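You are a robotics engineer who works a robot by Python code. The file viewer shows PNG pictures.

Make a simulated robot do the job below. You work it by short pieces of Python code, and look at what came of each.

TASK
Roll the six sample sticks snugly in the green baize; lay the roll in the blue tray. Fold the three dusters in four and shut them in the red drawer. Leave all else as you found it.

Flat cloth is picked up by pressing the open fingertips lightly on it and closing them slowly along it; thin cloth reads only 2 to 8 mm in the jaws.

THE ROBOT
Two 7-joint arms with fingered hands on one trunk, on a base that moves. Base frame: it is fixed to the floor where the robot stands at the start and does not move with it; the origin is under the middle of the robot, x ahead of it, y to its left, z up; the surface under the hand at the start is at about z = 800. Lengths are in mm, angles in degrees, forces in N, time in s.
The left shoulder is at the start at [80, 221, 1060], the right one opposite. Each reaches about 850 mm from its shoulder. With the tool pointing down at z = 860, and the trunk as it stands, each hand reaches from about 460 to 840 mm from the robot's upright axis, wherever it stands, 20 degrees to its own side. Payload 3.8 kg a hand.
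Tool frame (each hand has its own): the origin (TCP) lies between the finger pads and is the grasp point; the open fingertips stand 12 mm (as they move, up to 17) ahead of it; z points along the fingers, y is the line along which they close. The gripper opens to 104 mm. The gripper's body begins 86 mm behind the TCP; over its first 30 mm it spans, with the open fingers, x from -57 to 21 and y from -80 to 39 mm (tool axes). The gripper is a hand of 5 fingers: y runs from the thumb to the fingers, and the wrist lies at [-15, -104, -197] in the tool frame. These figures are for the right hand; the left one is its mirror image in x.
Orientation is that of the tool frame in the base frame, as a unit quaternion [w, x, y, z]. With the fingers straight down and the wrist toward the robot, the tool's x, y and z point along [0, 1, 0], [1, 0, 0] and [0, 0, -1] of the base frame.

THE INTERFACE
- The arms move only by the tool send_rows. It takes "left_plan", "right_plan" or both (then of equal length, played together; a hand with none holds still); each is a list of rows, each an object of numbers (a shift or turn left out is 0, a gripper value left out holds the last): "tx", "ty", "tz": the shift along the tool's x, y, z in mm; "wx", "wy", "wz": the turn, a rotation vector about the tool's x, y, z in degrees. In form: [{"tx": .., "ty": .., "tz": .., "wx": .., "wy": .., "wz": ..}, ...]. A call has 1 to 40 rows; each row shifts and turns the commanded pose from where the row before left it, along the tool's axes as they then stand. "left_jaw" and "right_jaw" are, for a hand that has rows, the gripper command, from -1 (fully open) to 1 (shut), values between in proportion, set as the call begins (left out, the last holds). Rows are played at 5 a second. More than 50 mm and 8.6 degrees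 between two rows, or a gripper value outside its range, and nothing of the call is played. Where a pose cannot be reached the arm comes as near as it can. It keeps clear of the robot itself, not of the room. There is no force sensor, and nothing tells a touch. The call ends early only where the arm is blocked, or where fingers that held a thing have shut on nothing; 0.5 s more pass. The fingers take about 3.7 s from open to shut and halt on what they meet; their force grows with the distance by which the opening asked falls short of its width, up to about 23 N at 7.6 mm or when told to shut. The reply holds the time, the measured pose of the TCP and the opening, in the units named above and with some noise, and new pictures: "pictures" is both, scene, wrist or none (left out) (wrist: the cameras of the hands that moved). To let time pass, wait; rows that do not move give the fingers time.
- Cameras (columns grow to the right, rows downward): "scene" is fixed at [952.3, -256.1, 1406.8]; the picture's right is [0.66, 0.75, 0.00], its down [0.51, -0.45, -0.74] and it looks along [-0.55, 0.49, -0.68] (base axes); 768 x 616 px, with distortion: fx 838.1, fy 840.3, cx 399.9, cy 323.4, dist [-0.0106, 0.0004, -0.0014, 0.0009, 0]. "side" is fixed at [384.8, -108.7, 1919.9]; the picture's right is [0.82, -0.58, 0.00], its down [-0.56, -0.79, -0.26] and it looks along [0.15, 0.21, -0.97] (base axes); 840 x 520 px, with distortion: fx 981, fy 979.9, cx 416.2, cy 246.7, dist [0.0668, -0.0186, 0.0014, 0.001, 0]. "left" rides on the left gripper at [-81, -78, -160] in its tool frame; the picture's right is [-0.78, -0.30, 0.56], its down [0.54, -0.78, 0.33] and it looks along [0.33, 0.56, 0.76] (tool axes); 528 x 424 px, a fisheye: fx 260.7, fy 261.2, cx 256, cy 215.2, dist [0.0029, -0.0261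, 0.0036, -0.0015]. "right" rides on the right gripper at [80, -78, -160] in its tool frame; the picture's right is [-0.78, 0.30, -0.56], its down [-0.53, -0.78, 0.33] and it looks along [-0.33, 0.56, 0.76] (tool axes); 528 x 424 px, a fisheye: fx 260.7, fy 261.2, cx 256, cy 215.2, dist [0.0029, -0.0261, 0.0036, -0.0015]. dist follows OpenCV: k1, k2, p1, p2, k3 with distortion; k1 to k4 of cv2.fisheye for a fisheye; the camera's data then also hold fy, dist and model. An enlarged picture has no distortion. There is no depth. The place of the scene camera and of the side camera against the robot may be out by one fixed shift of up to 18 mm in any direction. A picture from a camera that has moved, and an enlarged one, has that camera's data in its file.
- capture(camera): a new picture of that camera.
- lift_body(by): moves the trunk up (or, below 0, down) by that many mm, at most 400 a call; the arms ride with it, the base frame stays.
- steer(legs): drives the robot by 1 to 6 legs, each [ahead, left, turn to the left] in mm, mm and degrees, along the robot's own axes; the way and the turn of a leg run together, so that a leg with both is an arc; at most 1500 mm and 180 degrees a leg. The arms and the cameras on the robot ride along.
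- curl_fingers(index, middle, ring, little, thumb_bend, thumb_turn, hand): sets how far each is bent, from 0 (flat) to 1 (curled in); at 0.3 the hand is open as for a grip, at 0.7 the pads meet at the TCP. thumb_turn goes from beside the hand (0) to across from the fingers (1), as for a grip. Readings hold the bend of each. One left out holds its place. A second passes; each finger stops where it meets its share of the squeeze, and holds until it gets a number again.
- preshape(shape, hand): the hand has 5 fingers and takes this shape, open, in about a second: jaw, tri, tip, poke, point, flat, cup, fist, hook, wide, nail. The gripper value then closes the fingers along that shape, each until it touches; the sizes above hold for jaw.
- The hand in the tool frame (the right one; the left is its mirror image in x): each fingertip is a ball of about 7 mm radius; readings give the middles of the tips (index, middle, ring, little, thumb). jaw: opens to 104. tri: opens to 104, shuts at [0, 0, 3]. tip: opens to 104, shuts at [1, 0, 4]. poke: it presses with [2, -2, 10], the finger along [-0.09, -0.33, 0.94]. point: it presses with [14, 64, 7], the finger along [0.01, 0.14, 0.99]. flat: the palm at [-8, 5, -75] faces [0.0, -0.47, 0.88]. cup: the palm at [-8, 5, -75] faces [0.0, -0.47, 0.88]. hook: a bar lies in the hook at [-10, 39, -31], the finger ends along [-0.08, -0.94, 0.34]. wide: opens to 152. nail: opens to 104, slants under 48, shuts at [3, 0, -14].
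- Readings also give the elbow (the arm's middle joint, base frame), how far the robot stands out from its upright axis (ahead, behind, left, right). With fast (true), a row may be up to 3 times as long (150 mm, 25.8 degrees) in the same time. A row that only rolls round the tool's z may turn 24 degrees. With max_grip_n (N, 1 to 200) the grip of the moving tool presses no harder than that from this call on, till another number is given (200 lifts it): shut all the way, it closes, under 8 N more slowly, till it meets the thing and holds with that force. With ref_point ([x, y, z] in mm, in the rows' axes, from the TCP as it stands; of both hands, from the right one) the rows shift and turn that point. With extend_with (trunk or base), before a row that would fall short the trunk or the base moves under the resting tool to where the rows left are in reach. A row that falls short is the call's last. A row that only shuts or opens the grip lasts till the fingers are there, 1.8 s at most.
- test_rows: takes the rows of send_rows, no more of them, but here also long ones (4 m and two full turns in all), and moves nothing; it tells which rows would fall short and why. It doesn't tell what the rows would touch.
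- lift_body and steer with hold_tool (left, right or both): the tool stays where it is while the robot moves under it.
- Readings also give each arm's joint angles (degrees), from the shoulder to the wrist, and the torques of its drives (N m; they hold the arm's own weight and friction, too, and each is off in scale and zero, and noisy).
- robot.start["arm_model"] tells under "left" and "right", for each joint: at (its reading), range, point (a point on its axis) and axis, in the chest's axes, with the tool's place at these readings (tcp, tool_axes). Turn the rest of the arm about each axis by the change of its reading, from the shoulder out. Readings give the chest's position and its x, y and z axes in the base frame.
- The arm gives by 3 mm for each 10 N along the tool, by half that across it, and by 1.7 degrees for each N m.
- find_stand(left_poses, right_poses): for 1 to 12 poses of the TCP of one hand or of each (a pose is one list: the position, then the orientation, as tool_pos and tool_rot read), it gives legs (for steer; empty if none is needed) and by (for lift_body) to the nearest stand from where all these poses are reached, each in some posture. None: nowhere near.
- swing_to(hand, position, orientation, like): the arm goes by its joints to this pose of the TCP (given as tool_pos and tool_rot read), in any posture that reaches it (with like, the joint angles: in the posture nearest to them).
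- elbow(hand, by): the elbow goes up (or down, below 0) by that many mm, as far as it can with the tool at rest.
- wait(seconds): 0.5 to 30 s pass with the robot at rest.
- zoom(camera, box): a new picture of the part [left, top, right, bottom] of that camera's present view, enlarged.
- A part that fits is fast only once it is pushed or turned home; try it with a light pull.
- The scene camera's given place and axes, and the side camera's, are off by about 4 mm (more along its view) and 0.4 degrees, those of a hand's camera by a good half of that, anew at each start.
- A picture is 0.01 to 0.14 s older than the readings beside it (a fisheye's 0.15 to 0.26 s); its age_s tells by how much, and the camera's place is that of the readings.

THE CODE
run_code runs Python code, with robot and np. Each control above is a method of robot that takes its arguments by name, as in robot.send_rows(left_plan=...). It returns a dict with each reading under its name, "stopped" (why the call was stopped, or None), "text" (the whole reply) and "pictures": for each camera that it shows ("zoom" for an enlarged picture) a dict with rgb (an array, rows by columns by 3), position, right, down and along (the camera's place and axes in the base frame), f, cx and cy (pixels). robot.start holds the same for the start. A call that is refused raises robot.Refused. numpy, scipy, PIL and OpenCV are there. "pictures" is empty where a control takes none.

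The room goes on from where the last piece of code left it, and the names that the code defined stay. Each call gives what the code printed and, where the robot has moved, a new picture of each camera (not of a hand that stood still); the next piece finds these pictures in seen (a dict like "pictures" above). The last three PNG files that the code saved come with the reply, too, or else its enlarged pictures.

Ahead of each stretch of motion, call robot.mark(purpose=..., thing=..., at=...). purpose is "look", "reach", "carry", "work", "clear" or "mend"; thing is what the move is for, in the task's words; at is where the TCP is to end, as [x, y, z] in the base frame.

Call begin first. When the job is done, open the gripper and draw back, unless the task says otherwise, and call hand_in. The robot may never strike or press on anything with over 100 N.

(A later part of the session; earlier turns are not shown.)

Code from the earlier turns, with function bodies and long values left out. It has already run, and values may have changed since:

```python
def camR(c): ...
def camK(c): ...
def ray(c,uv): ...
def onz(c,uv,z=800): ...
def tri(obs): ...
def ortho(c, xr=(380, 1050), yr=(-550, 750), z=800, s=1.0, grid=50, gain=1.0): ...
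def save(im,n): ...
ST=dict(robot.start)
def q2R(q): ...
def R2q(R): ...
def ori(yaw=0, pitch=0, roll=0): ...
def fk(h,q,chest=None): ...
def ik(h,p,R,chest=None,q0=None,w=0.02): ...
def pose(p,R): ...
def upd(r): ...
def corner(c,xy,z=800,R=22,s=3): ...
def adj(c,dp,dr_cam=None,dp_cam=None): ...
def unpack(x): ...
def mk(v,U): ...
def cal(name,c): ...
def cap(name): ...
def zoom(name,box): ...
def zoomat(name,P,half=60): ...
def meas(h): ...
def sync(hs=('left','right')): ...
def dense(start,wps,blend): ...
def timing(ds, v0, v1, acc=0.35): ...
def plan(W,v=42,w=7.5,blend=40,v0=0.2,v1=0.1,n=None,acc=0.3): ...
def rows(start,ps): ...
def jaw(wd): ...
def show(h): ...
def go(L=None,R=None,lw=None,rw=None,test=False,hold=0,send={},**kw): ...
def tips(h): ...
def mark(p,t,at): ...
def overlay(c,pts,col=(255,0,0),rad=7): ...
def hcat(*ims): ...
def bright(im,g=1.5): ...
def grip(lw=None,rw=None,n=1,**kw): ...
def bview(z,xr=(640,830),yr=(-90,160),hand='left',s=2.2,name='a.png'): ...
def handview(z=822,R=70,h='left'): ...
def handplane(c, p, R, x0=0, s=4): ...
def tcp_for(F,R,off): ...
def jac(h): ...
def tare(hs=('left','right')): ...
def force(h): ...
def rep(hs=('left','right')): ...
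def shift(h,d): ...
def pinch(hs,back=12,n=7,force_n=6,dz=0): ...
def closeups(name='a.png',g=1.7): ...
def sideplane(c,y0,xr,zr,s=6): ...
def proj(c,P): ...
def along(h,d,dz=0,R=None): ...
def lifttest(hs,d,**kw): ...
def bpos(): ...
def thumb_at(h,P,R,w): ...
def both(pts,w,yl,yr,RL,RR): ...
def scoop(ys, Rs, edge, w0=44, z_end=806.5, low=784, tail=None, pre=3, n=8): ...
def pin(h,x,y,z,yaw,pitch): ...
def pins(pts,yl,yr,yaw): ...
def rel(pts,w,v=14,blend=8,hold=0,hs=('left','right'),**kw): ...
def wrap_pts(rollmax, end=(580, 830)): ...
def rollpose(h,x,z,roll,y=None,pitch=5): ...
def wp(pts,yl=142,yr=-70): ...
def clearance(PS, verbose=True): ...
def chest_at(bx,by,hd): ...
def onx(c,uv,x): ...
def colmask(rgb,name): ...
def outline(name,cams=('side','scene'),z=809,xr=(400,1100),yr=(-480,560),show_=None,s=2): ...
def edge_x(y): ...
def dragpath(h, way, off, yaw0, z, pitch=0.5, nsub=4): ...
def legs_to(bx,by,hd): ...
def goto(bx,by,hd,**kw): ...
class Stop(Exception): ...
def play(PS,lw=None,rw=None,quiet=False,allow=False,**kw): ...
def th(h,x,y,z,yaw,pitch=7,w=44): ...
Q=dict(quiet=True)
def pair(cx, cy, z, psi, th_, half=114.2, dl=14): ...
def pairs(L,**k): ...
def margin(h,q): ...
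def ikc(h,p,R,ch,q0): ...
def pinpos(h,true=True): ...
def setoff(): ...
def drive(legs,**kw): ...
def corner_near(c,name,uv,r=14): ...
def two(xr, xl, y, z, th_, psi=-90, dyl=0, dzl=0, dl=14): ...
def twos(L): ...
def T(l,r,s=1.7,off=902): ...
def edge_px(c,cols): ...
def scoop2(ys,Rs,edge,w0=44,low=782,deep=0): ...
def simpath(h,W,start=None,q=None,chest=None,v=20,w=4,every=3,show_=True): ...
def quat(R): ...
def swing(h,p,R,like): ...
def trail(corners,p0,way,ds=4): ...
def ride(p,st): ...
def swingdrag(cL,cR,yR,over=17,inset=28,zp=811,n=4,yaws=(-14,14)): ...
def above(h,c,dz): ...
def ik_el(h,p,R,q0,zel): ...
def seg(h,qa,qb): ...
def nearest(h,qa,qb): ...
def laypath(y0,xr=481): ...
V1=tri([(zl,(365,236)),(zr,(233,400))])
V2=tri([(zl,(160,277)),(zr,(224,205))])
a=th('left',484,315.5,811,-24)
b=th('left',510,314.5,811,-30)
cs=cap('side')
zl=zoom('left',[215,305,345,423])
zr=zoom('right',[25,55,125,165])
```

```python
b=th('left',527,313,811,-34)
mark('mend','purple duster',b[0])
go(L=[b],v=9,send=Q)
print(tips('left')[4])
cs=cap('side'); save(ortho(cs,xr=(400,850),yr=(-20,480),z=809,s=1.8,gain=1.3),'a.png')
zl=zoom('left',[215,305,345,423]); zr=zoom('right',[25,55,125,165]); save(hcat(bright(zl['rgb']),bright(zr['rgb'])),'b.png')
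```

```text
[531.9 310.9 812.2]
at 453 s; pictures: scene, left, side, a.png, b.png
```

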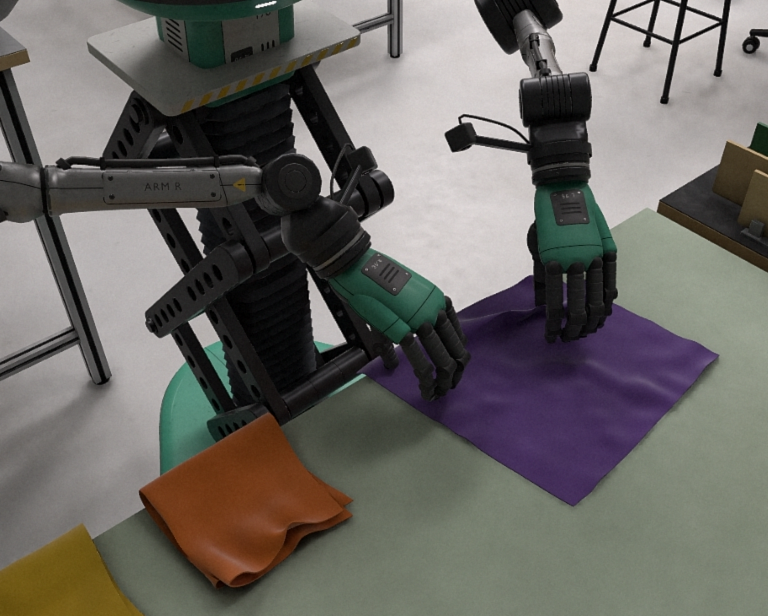

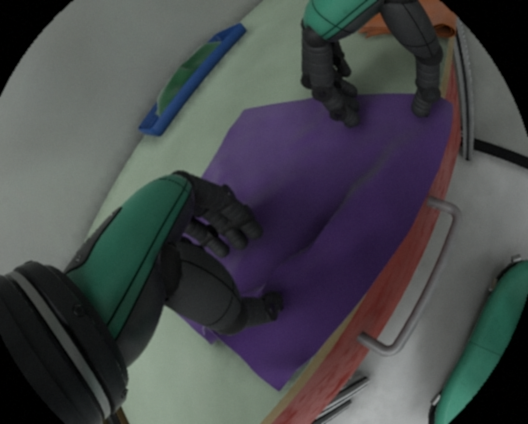

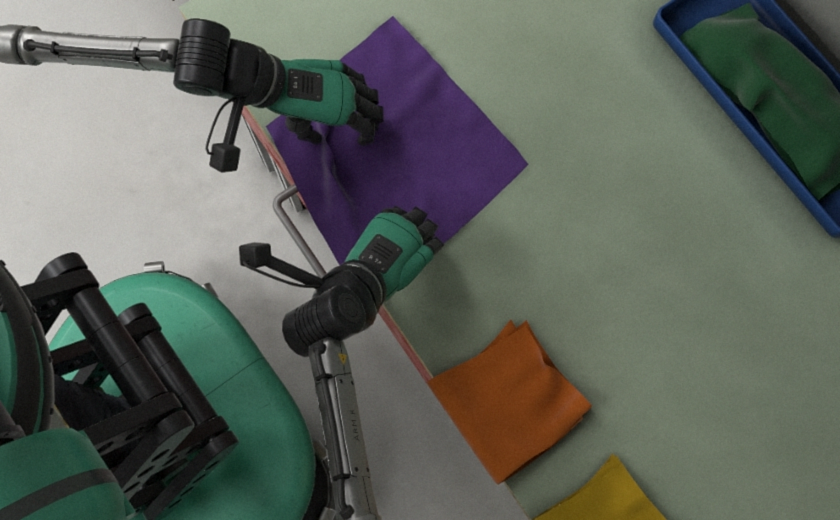

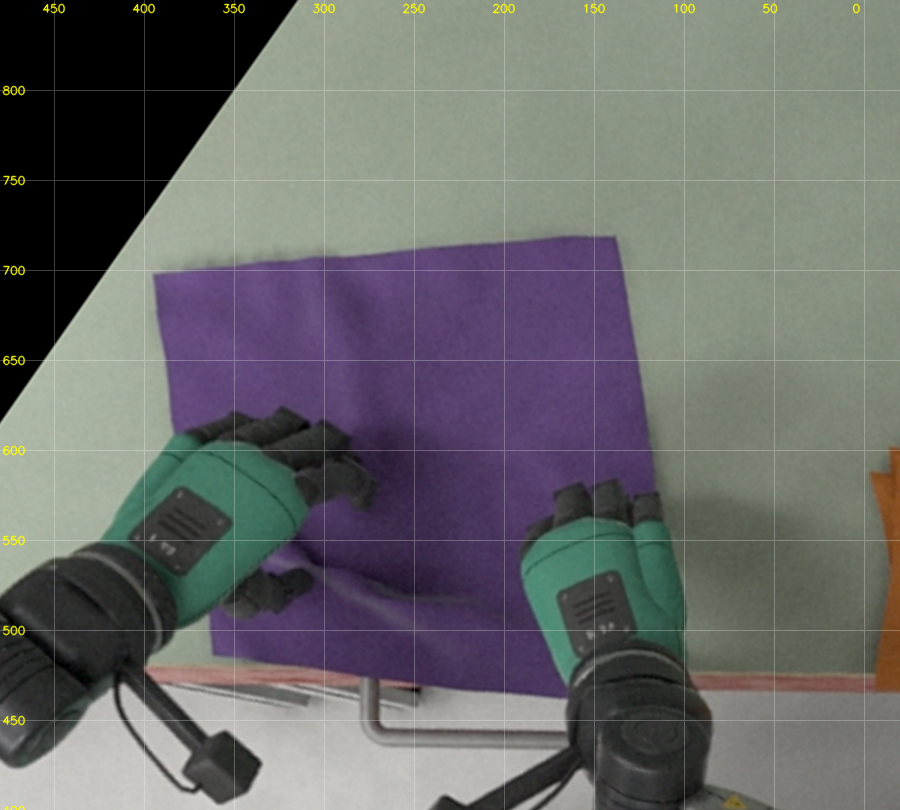

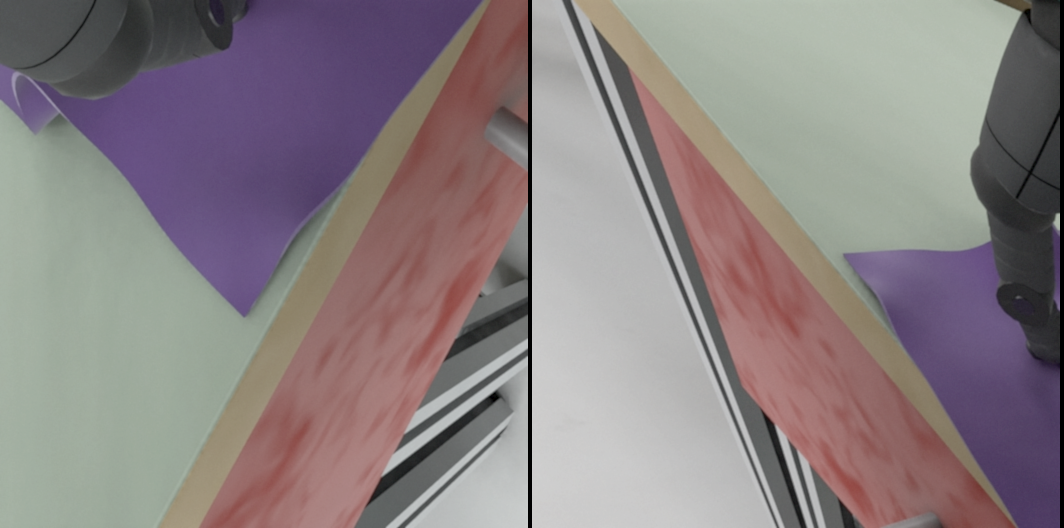

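```python
b=th('left',506.5,314.5,811,-29)
mark('work','purple duster',b[0])
go(L=[b],v=10,send=Q)
cs=cap('side'); save(ortho(cs,xr=(400,850),yr=(-20,480),z=809,s=1.8,gain=1.3),'a.png')
zl=zoom('left',[200,290,345,423]); zr=zoom('right',[170,270,310,410])
save(hcat(ortho(zl,xr=(430,540),yr=(290,400),z=806,s=5,grid=10,gain=1.4),ortho(zr,xr=(430,540),yr=(60,170),z=806,s=5,grid=10,gain=1.4)),'b.png')
print(tips('left')[4],tips('right')[4])
```

```text
[513.  312.1 812.4] [489.4 130.1 812.6]
at 455 s; pictures: scene, left, side, a.png, b.png
```

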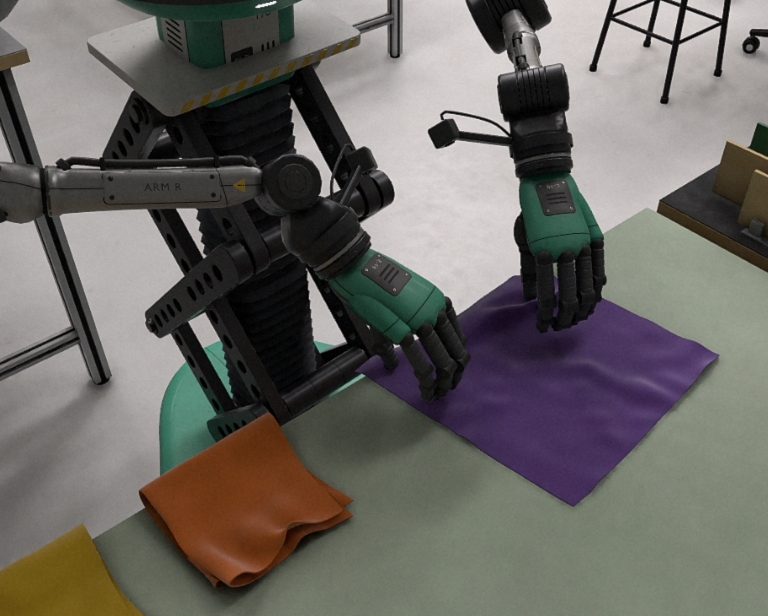

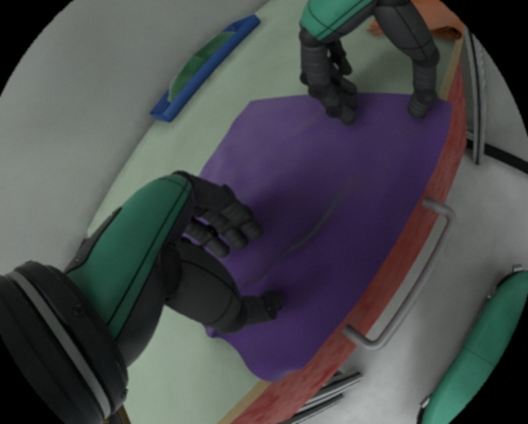

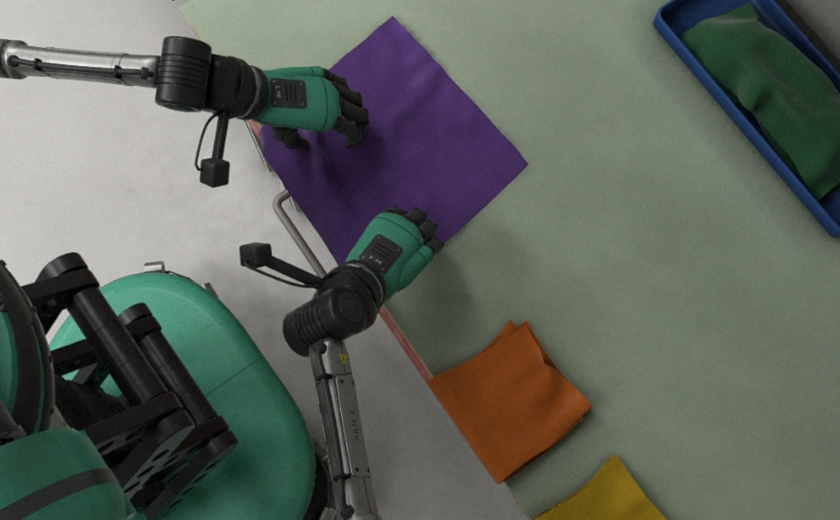

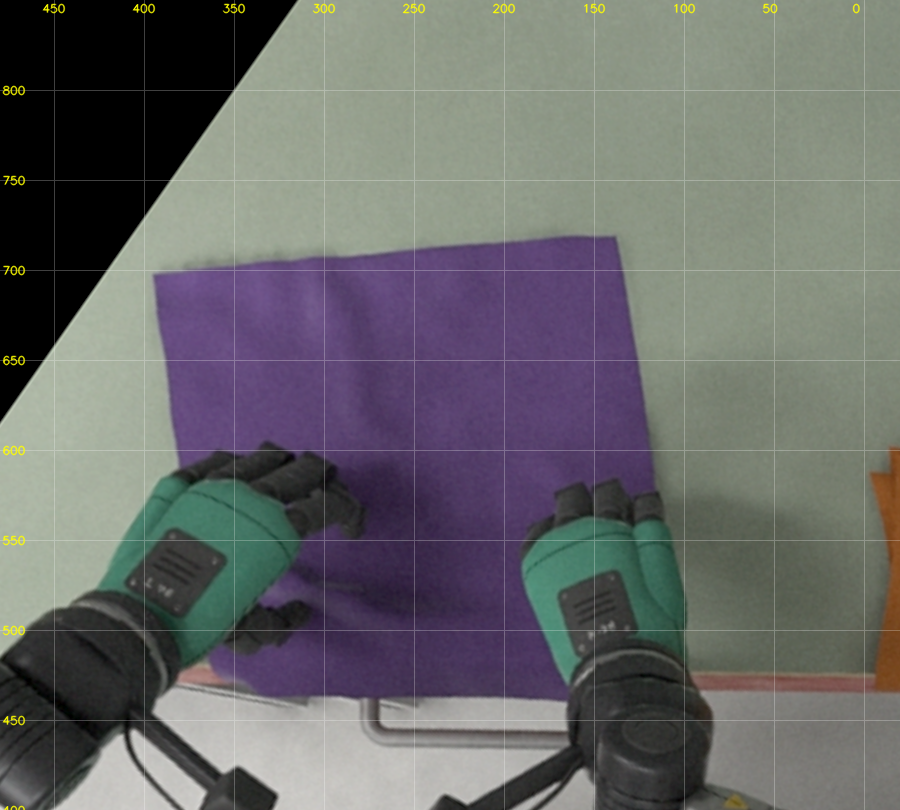

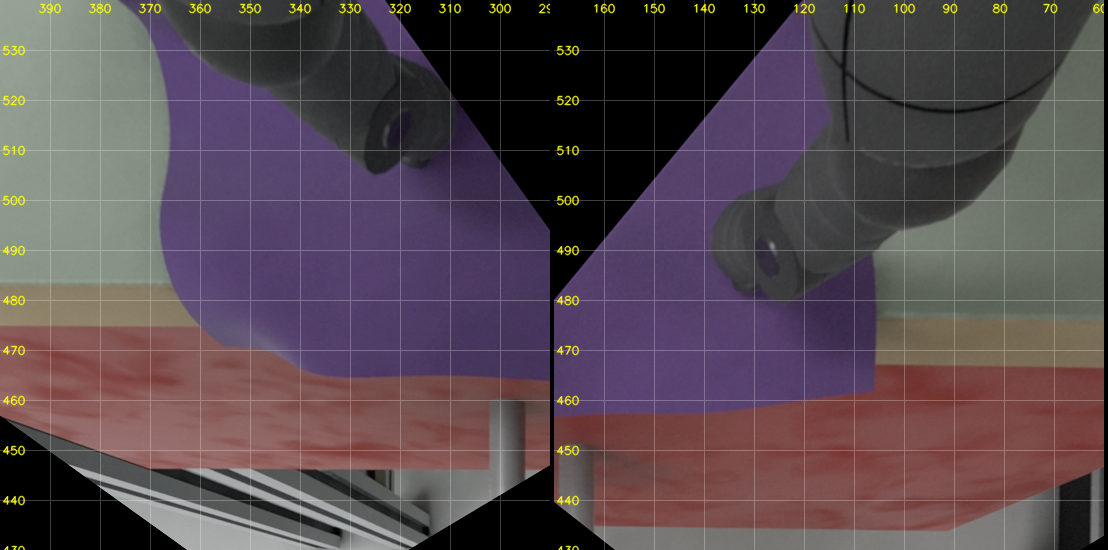

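```python
zl=zoom('left',[240,340,320,410]); zr=zoom('right',[35,65,95,135]); zs=zoom('side',[225,95,325,157])
save(hcat(bright(zl['rgb'],2),bright(zr['rgb'],2)),'a.png'); save(bright(zs['rgb'],2),'b.png')
zc=zoom('scene',[480,255,580,335]); save(bright(zc['rgb'],2),'c.png')
```

```text
at 455 s; pictures: a.png, b.png, c.png
```

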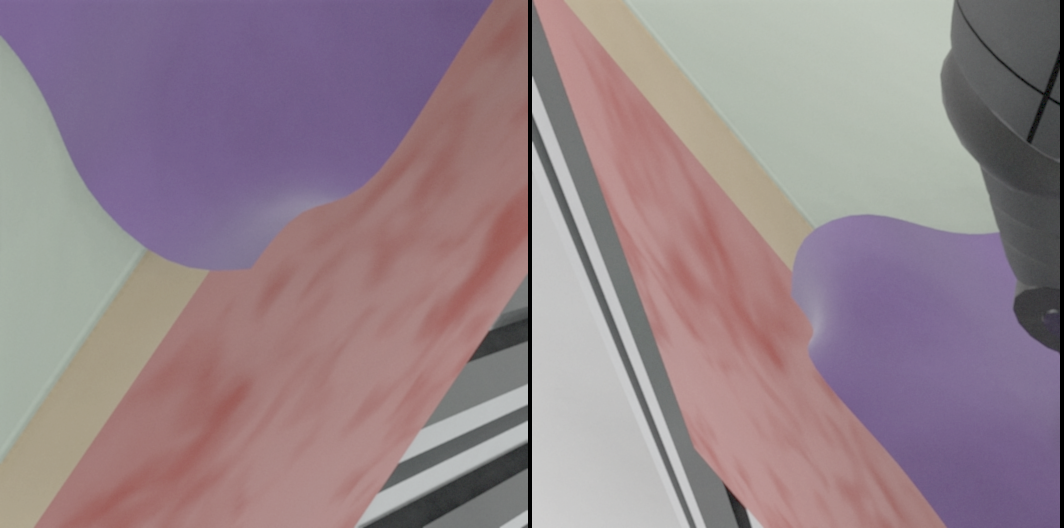

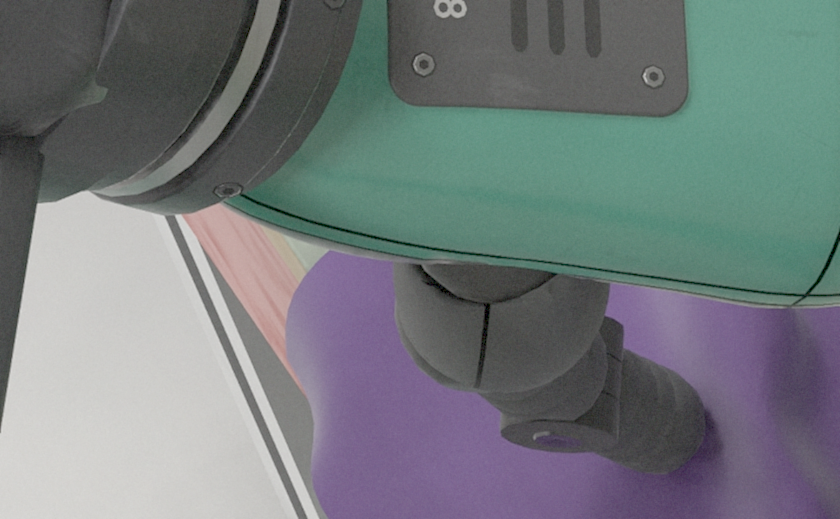

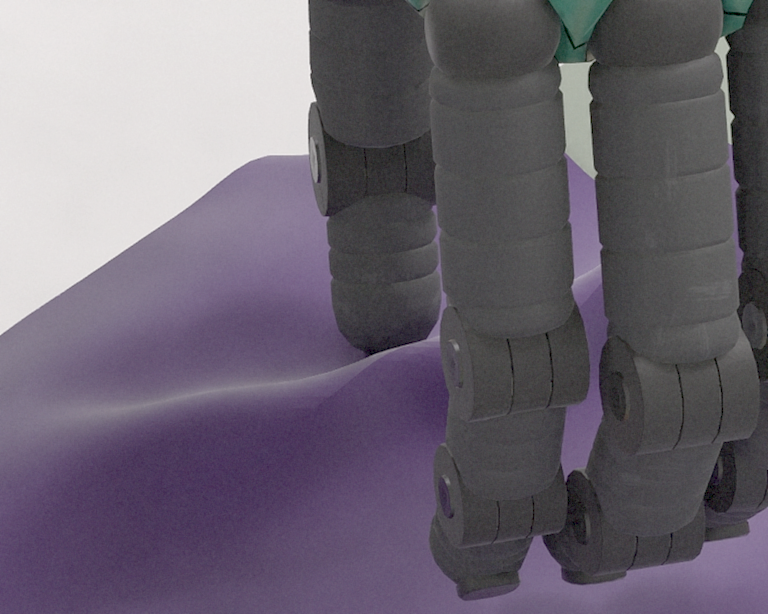

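```python
print(tri([(zl,(252,268)),(zr,(261,294))]), tri([(zl,(350,195)),(zr,(278,348))]))
# stand search for the drape fold
half=112
def laypath(y0,xr=481):
    xl=xr+2*half
    return [((xr,xl,y0,1064,-26),{}),((xr,xl,y0-39,1054,-14),{}),((xr,xl,y0-79,1026,-18),{}),((xr,xl,y0-170,931,-28),{}),((xr,xl,y0-135,908,-22),{}),((xr,xl,y0-70,856,-12),{}),((xr,xl,y0-38,831,-8),{}),((xr,xl,y0+10,850,-8),{}),((xr,xl,y0+24,876,-8),{})]
qL0=np.array([16,30,-39,116,14,-62,24.]); qR0=np.array([49,56,-78,121,17,-52,60.])
for st,y0 in [((225,350,-55),-18),((160,447,-46),172),((160,480,-50),172),((170,520,-55),172),((185,545,-55),172),((150,500,-50),172),((175,500,-55),165)]:
    ch=chest_at(*st); WL,WR=twos(laypath(y0)); out=[]
    for h,W,q0 in(('left',WL,qL0),('right',WR,qR0)):
        q,e,el=ik(h,*W[0],ch,q0); r=simpath(h,W[1:],start=W[0],q=q,chest=ch,show_=False); out.append((q.round(),round(e,1),r[0].round(),round(r[1],1),round(float(r[2]),1)))
    print(st,y0,'leg gap',round(np.hypot(523-st[0],np.clip(st[1],500,615)-st[1])-300)); print('  ',out[0]); print('  ',out[1])
```

```text
(array([473.2, 359.8, 796.5]), [0.8, 0.8]) (array([466.4, 341. , 801.6]), [0.9, 0.9])
(225, 350, -55) -18 leg gap 34
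   (array([ 46.,  31.,  -9.,  93.,  71., -80., -23.]), 0.0, array([ 15.,  22.,   3.,  88.,  86., -58., -66.]), 0.0, 25.8)
   (array([  99.,   21.,  -92.,  122.,   41., -113.,  116.]), 0.0, array([  94.,   -6., -131.,  106.,   31., -113.,  147.]), 0.0, 2.0)
(160, 447, -46) 172 leg gap 67
   (array([ 49.,  29.,  -6.,  85.,  76., -88., -35.]), 0.0, array([ 23.,  22.,   6.,  76.,  89., -72., -74.]), 0.0, 19.7)
   (array([ 114.,    5., -101.,  113.,   62., -113.,  136.]), 0.0, array([  97.,  -21., -131.,   95.,   51., -113.,  154.]), 4.5, 2.0)
(160, 480, -50) 172 leg gap 64
   (array([ 49.,  30.,  -6.,  84.,  75., -86., -34.]), 0.0, array([ 23.,  22.,   7.,  76.,  89., -70., -74.]), 0.0, 8.8)
   (array([ 107.,    7.,  -97.,  111.,   52., -113.,  127.]), 0.0, array([  94.,  -18., -129.,   93.,   42., -113.,  148.]), 0.0, 2.0)
(170, 520, -55) 172 leg gap 53
   (array([ 48.,  32.,  -5.,  85.,  74., -83., -31.]), 0.0, array([ 21.,  23.,   9.,  78.,  88., -66., -72.]), 0.9, -0.6)
   (array([  98.,   10.,  -90.,  110.,   40., -113.,  115.]), 0.0, array([  86.,  -10., -124.,   94.,   25., -113.,  137.]), 0.0, 2.0)
(185, 545, -55) 172 leg gap 38
   (array([ 50.,  30.,  -8.,  84.,  71., -82., -30.]), 0.0, array([  65.,   21.,    5.,    4.,   88.,  -83., -106.]), 69.5, -8.0)
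   (array([  94.,   15.,  -87.,  112.,   35., -113.,  110.]), 0.0, array([  84.,   -3., -122.,   98.,   18., -113.,  133.]), 0.0, 2.0)
(150, 500, -50) 172 leg gap 73
   (array([ 53.,  28.,  -7.,  77.,  73., -85., -36.]), 0.0, array([ 28.,  21.,   6.,  70.,  87., -70., -75.]), 13.2, -1.1)
   (array([ 103.,    9.,  -95.,  109.,   47., -113.,  121.]), 0.0, array([  90.,  -13., -127.,   92.,   34., -113.,  142.]), 0.0, 2.0)
(175, 500, -55) 165 leg gap 48
   (array([ 45.,  33.,  -4.,  88.,  75., -84., -30.]), 0.0, array([ 18.,  24.,   9.,  81.,  89., -66., -71.]), 0.0, 21.1)
   (array([ 101.,    9.,  -93.,  111.,   43., -113.,  118.]), 0.0, array([  90.,  -13., -127.,   95.,   31., -113.,  141.]), 0.0, 2.0)
at 455 s; pictures: none, as the robot has not moved
```

```python
np.set_printoptions(precision=0,suppress=True)
yl,yr=345,121
WL=[th('left',498,325,831,-24,11),th('left',458,yl,836,-14,32),th('left',439,yl,812,-14,45),th('left',443,yl,788,-14,45)]
WR=[th('right',484,127,829,19,10),th('right',454,yr,835,14,32),th('right',435,yr,812,14,45),th('right',439,yr,788,14,45)]
print(simpath('left',WL,show_=False),simpath('right',WR,show_=False)); clearance(plan({'left':WL,'right':WR},blend=15))
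t=go(L=WL,R=WR,blend=15,v=30,test=True)
if 'fall short' not in t:
    mark('reach','purple duster',WL[-1][0])
    go(L=WL,R=WR,blend=15,v=30,send=Q)
    print(ST['left_joint angles'],ST['right_joint angles'])
    zl=zoomat('left',(475,350,800),60); zr=zoomat('right',(470,115,800),60)
    save(hcat(bright(zl['rgb'],1.7),bright(zr['rgb'],1.7)),'a.png')
    zl2=zoomat('right',(475,350,800),35); zr2=zoomat('left',(470,115,800),35)
    save(hcat(bright(zl2['rgb'],1.7),bright(zr2['rgb'],1.7)),'b.png')
```

```text
(array([-33.,   6., -13., 119., -46.,   1.,  43.]), 0.007169002337326396, np.float64(13.642700414736623)) (array([ 22.,  59., -83., 121., -69., -61., 114.]), 0.0033680661184555187, np.float64(11.289448152524585))
{'left': array([150., 154.,  79.,  86.,  56.,  -1.,  17.]), 'right': array([154., 160.,  83.,  84.,  54.,   9.,  14.]), 'between': 101}
9 every row is in reach
left fingertips at the last pose, as now bent (base frame): [[487.0, 329.0, 827.0], [491.0, 344.0, 827.0], [492.0, 363.0, 830.0], [489.0, 378.0, 840.0], [448.0, 345.0, 786.0]]
right fingertips at the last pose, as now bent (base frame): [[480.0, 137.0, 826.0], [484.0, 120.0, 826.0], [486.0, 104.0, 830.0], [482.0, 87.0, 839.0], [440.0, 121.0, 785.0]]
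[-32.8, 5.3, -12.6, 118.9, -54.8, 1.7, 51.0] [20.2, 58.9, -81.5, 120.7, -69.7, -61.0, 113.8]
at 457 s; pictures: scene, right, left, side, a.png, b.png
```

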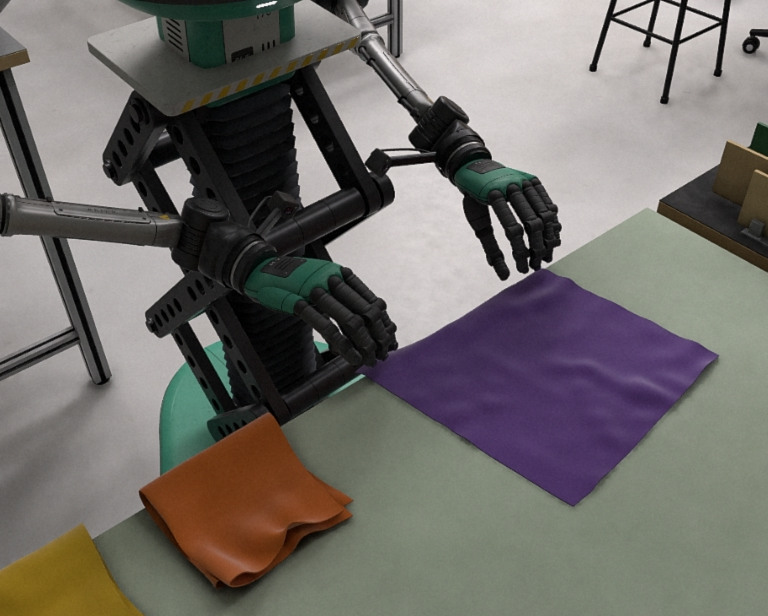

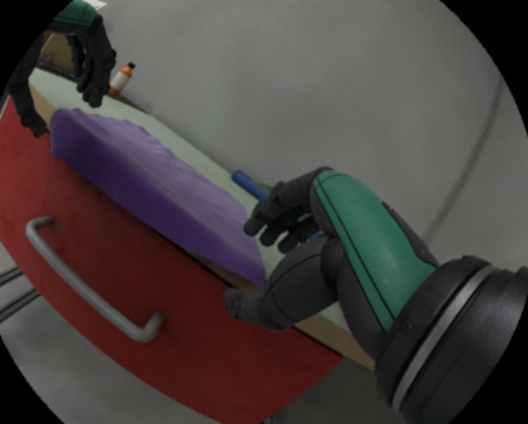

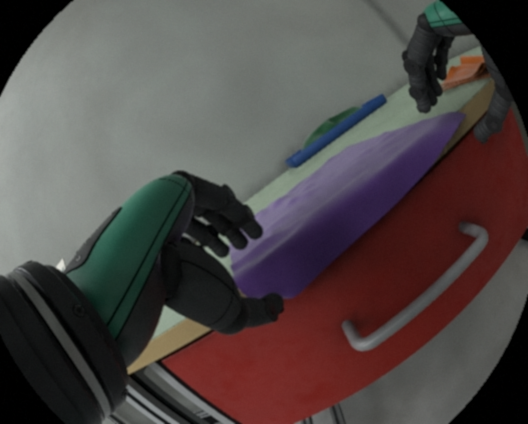

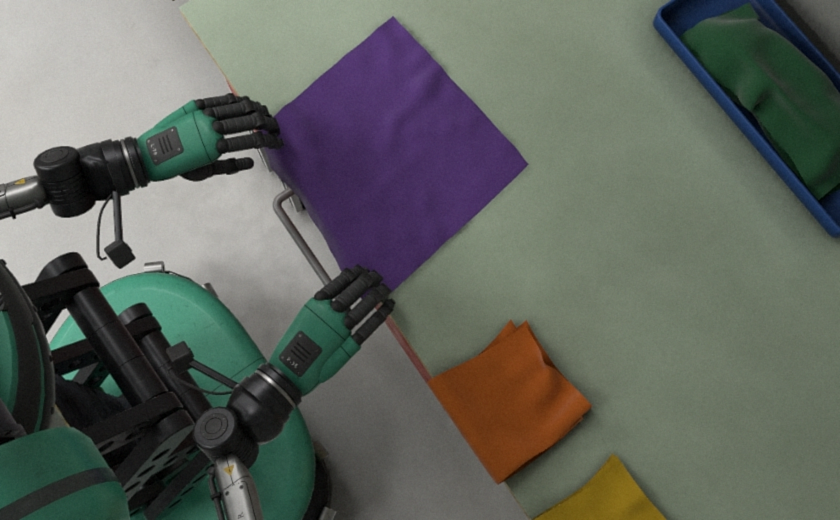

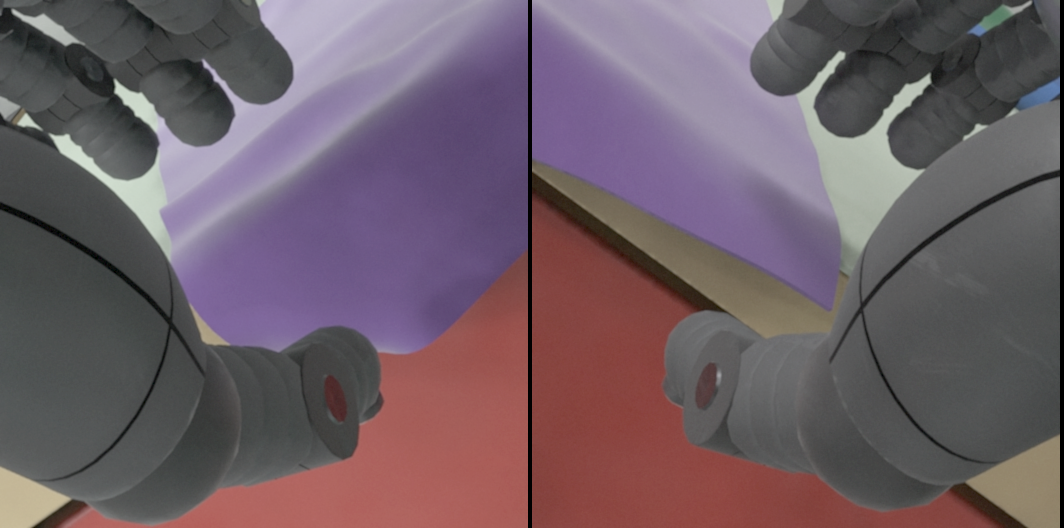

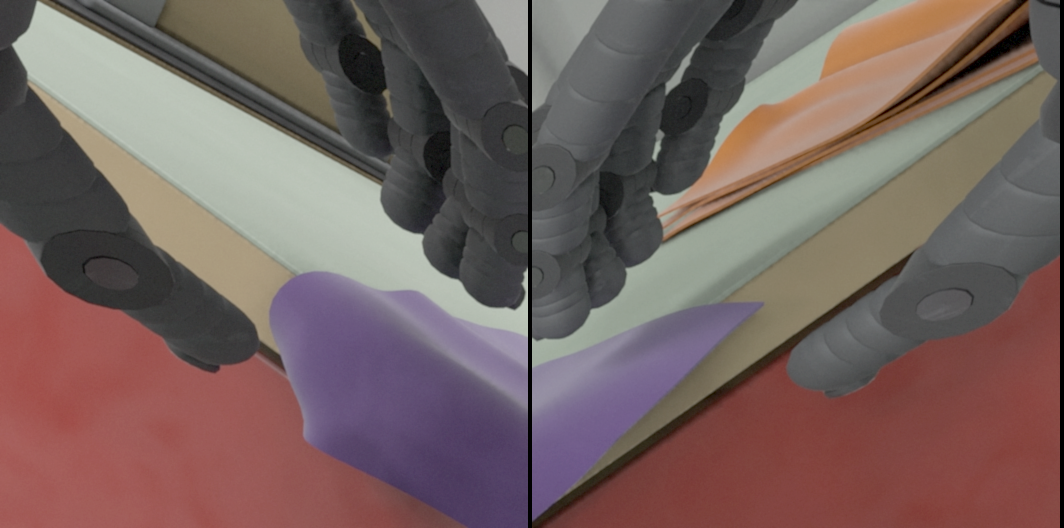

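```python
np.set_printoptions(precision=1,suppress=True)
print('V1',tri([(zl,(425,347)),(zl2,(305,438))]))
print('B',tri([(zr,(833-532,310)),(zr2,(764-532,303))]))
zA=zoom('left',[190,220,400,340]); zB=zoom('right',[20,90,170,240]); zS=zoom('side',[235,110,355,260])
save(hcat(bright(zA['rgb'],1.8),bright(zB['rgb'],1.8)),'a.png'); save(bright(zS['rgb'],1.6),'b.png')
save(ortho(cap('side'),xr=(420,760),yr=(60,420),z=809,s=2.4,gain=1.3,grid=20),'c.png')
```

```text
V1 (array([468.9, 336.8, 767.7]), [0.4, 0.4])
B (array([472.8, 100.8, 793.2]), [1.0, 1.0])
at 457 s; pictures: a.png, b.png, c.png
```

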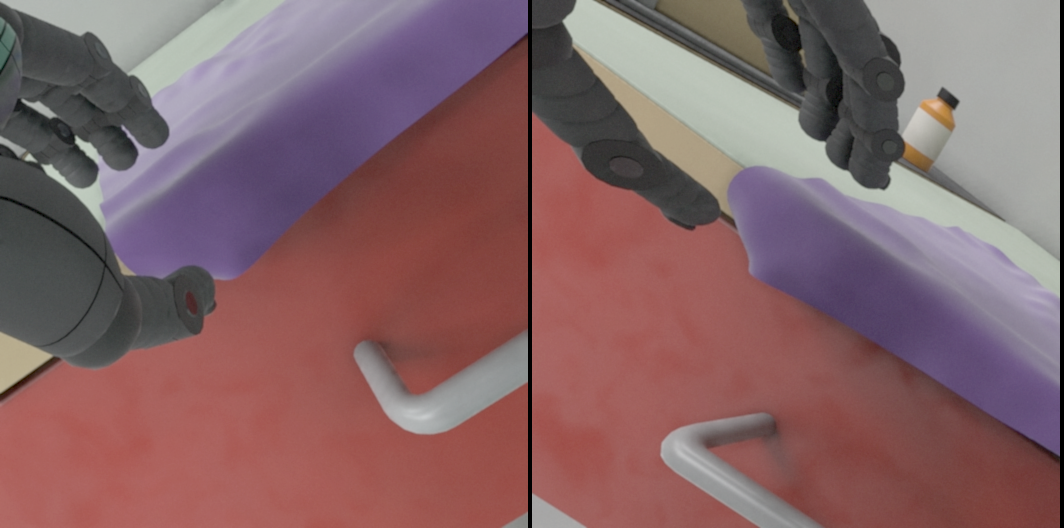

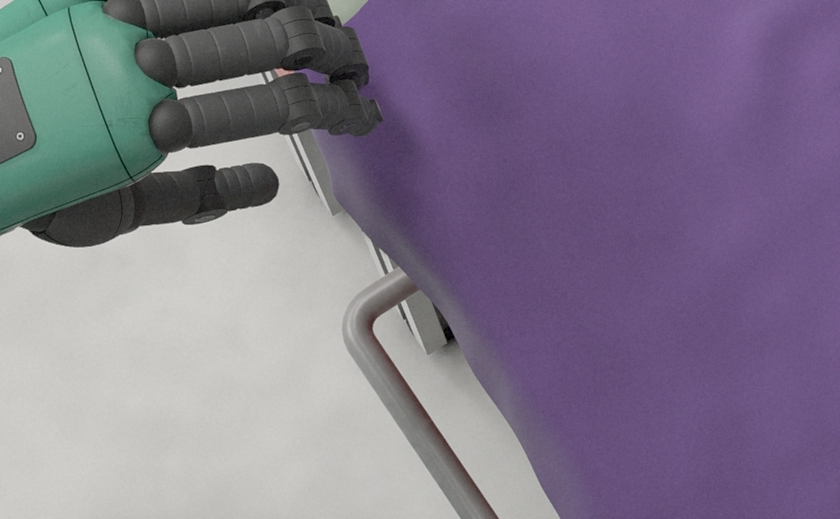

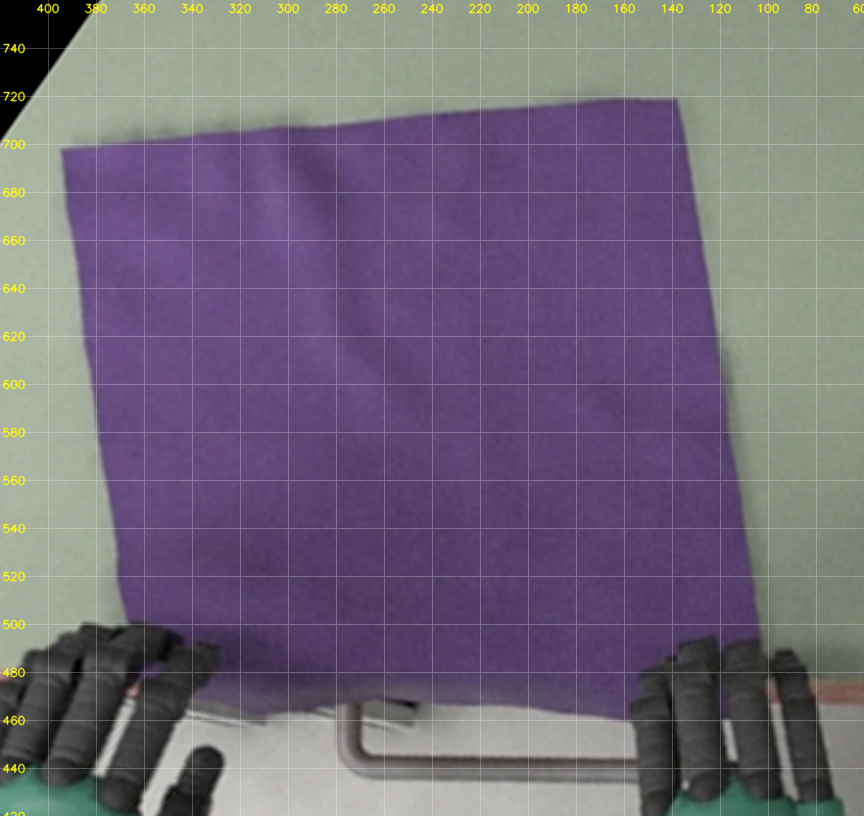

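```python
np.set_printoptions(precision=0,suppress=True)
W1=[th('left',440,345,822,-14,42),th('left',480,348,848,-14,30),th('left',640,356,845,-14,9),th('left',660,357,828,-14,8),th('left',662,357,811,-14,8)]
W2=[th('left',690,352,811,-20,8)]
print(simpath('left',W1+W2,show_=False)); clearance(plan({'left':W1},blend=25))
t=go(L=W1+W2,blend=25,test=True)
if 'fall short' not in t:
    mark('mend','purple duster',W2[-1][0])
    go(L=W1,blend=25,v=40,send=Q); go(L=W2,v=11,send=Q)
    print(ST['left_joint angles'])
    save(ortho(cap('side'),xr=(420,760),yr=(60,420),z=809,s=2.4,gain=1.3,grid=20),'c.png')
    zB=zoom('right',[20,90,170,240]); zr=zoomat('right',(470,115,800),60); save(hcat(bright(zB['rgb'],1.8),bright(zr['rgb'],1.8)),'a.png')
```

```text
(array([ 43.,  16., -36.,  70.,  28., -51.,   7.]), 0.0070588640155671905, np.float64(13.962804974782586))
{'left': array([129., 140.,  71.,  77.,  48.,  -7.,   8.])}
11 every row is in reach
left fingertips at the last pose, as now bent (base frame): [[747.0, 326.0, 816.0], [752.0, 341.0, 816.0], [758.0, 359.0, 820.0], [764.0, 371.0, 833.0], [694.0, 352.0, 809.0]]
[44.8, 17.7, -40.1, 70.4, 29.7, -50.1, 9.2]
at 461 s; pictures: scene, left, side, c.png, a.png
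```

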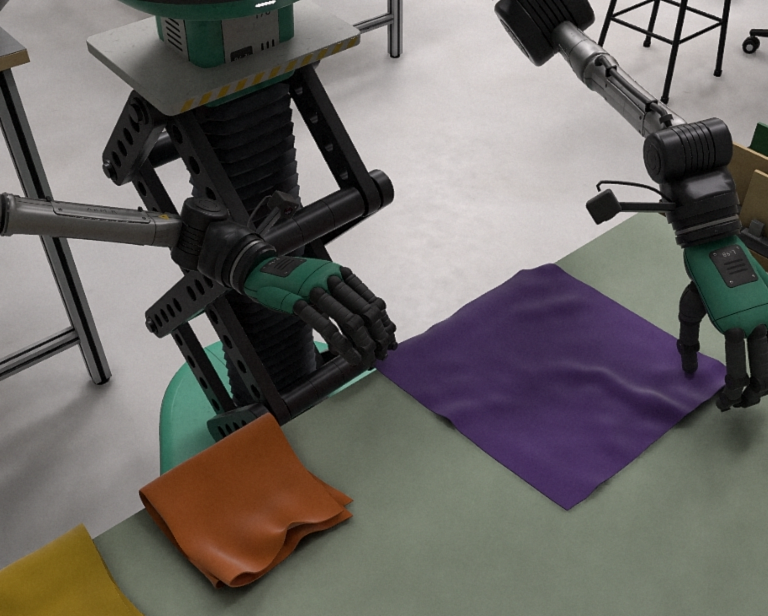

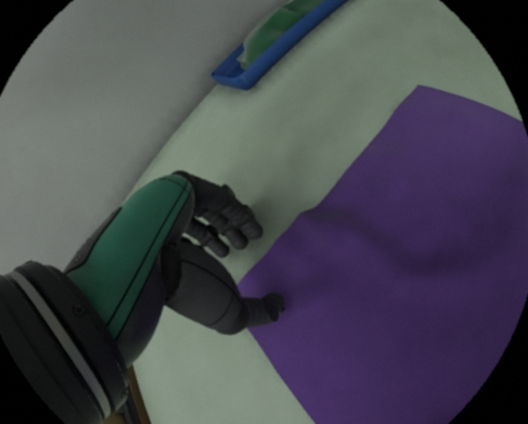

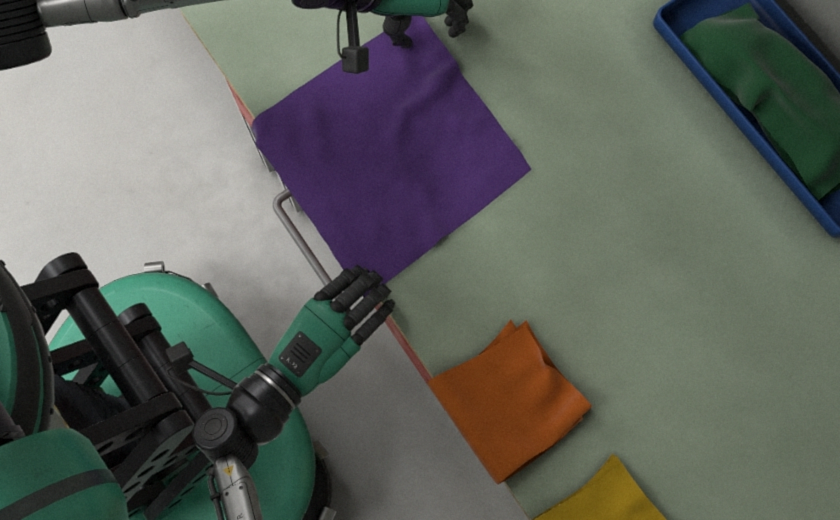

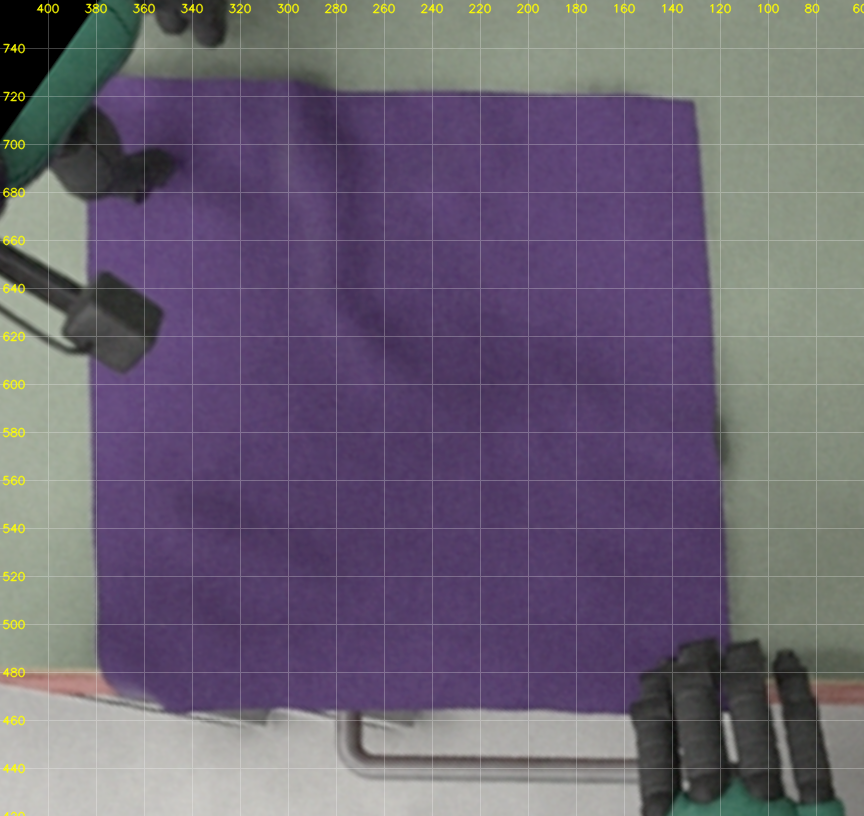

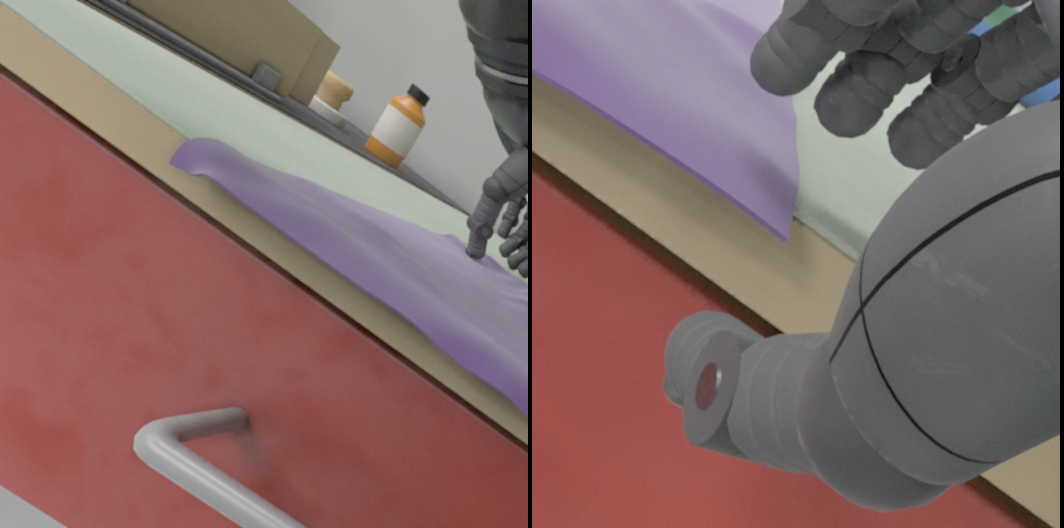

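```python
yl,yr=358,131
WL=[th('left',686,352,836,-19,9),th('left',500,356,842,-14,24),th('left',458,yl,836,-14,34),th('left',439,yl,812,-14,45),th('left',443,yl,788,-14,45)]
WR=[th('right',439,yr,788,14,45)]
print(simpath('left',WL,show_=False),simpath('right',WR,show_=False)); clearance(plan({'left':WL,'right':WR},blend=18))
t=go(L=WL,R=WR,blend=18,v=40,test=True)
if 'fall short' not in t:
    mark('reach','purple duster',WL[-1][0])
    go(L=WL,R=WR,blend=18,v=40,send=Q)
    print(ST['left_joint angles'],ST['right_joint angles'])
    zl=zoomat('left',(475,362,800),50); zr=zoomat('right',(470,125,800),50)
    save(hcat(bright(zl['rgb'],1.7),bright(zr['rgb'],1.7)),'a.png')
    zl2=zoomat('right',(475,362,800),30); zr2=zoomat('left',(470,125,800),30)
    save(hcat(bright(zl2['rgb'],1.7),bright(zr2['rgb'],1.7)),'b.png')
```

```text
(array([-33.,   8., -12., 119., -44.,   1.,  43.]), 0.007055277575931621, np.float64(13.938931227041422)) (array([ 20.,  57., -81., 120., -69., -61., 112.]), 0.00032997363300704447, np.float64(23.584461471223094))
{'left': array([142., 150.,  84.,  87.,  62.,   5.,  23.]), 'right': array([180., 179., 112.,  86.,  65.,  48.,  35.]), 'between': 143}
12 every row is in reach
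left fingertips at the last pose, as now bent (base frame): [[487.0, 342.0, 827.0], [491.0, 357.0, 827.0], [492.0, 375.0, 830.0], [490.0, 391.0, 840.0], [447.0, 358.0, 786.0]]
right fingertips at the last pose, as now bent (base frame): [[480.0, 147.0, 826.0], [484.0, 131.0, 826.0], [486.0, 115.0, 830.0], [482.0, 97.0, 839.0], [440.0, 131.0, 785.0]]
[-32.8, 7.9, -11.4, 119.4, -56.9, 1.7, 56.0] [20.1, 57.1, -81.4, 120.3, -69.0, -61.3, 112.2]
at 464 s; pictures: scene, right, left, side, a.png, b.png
```

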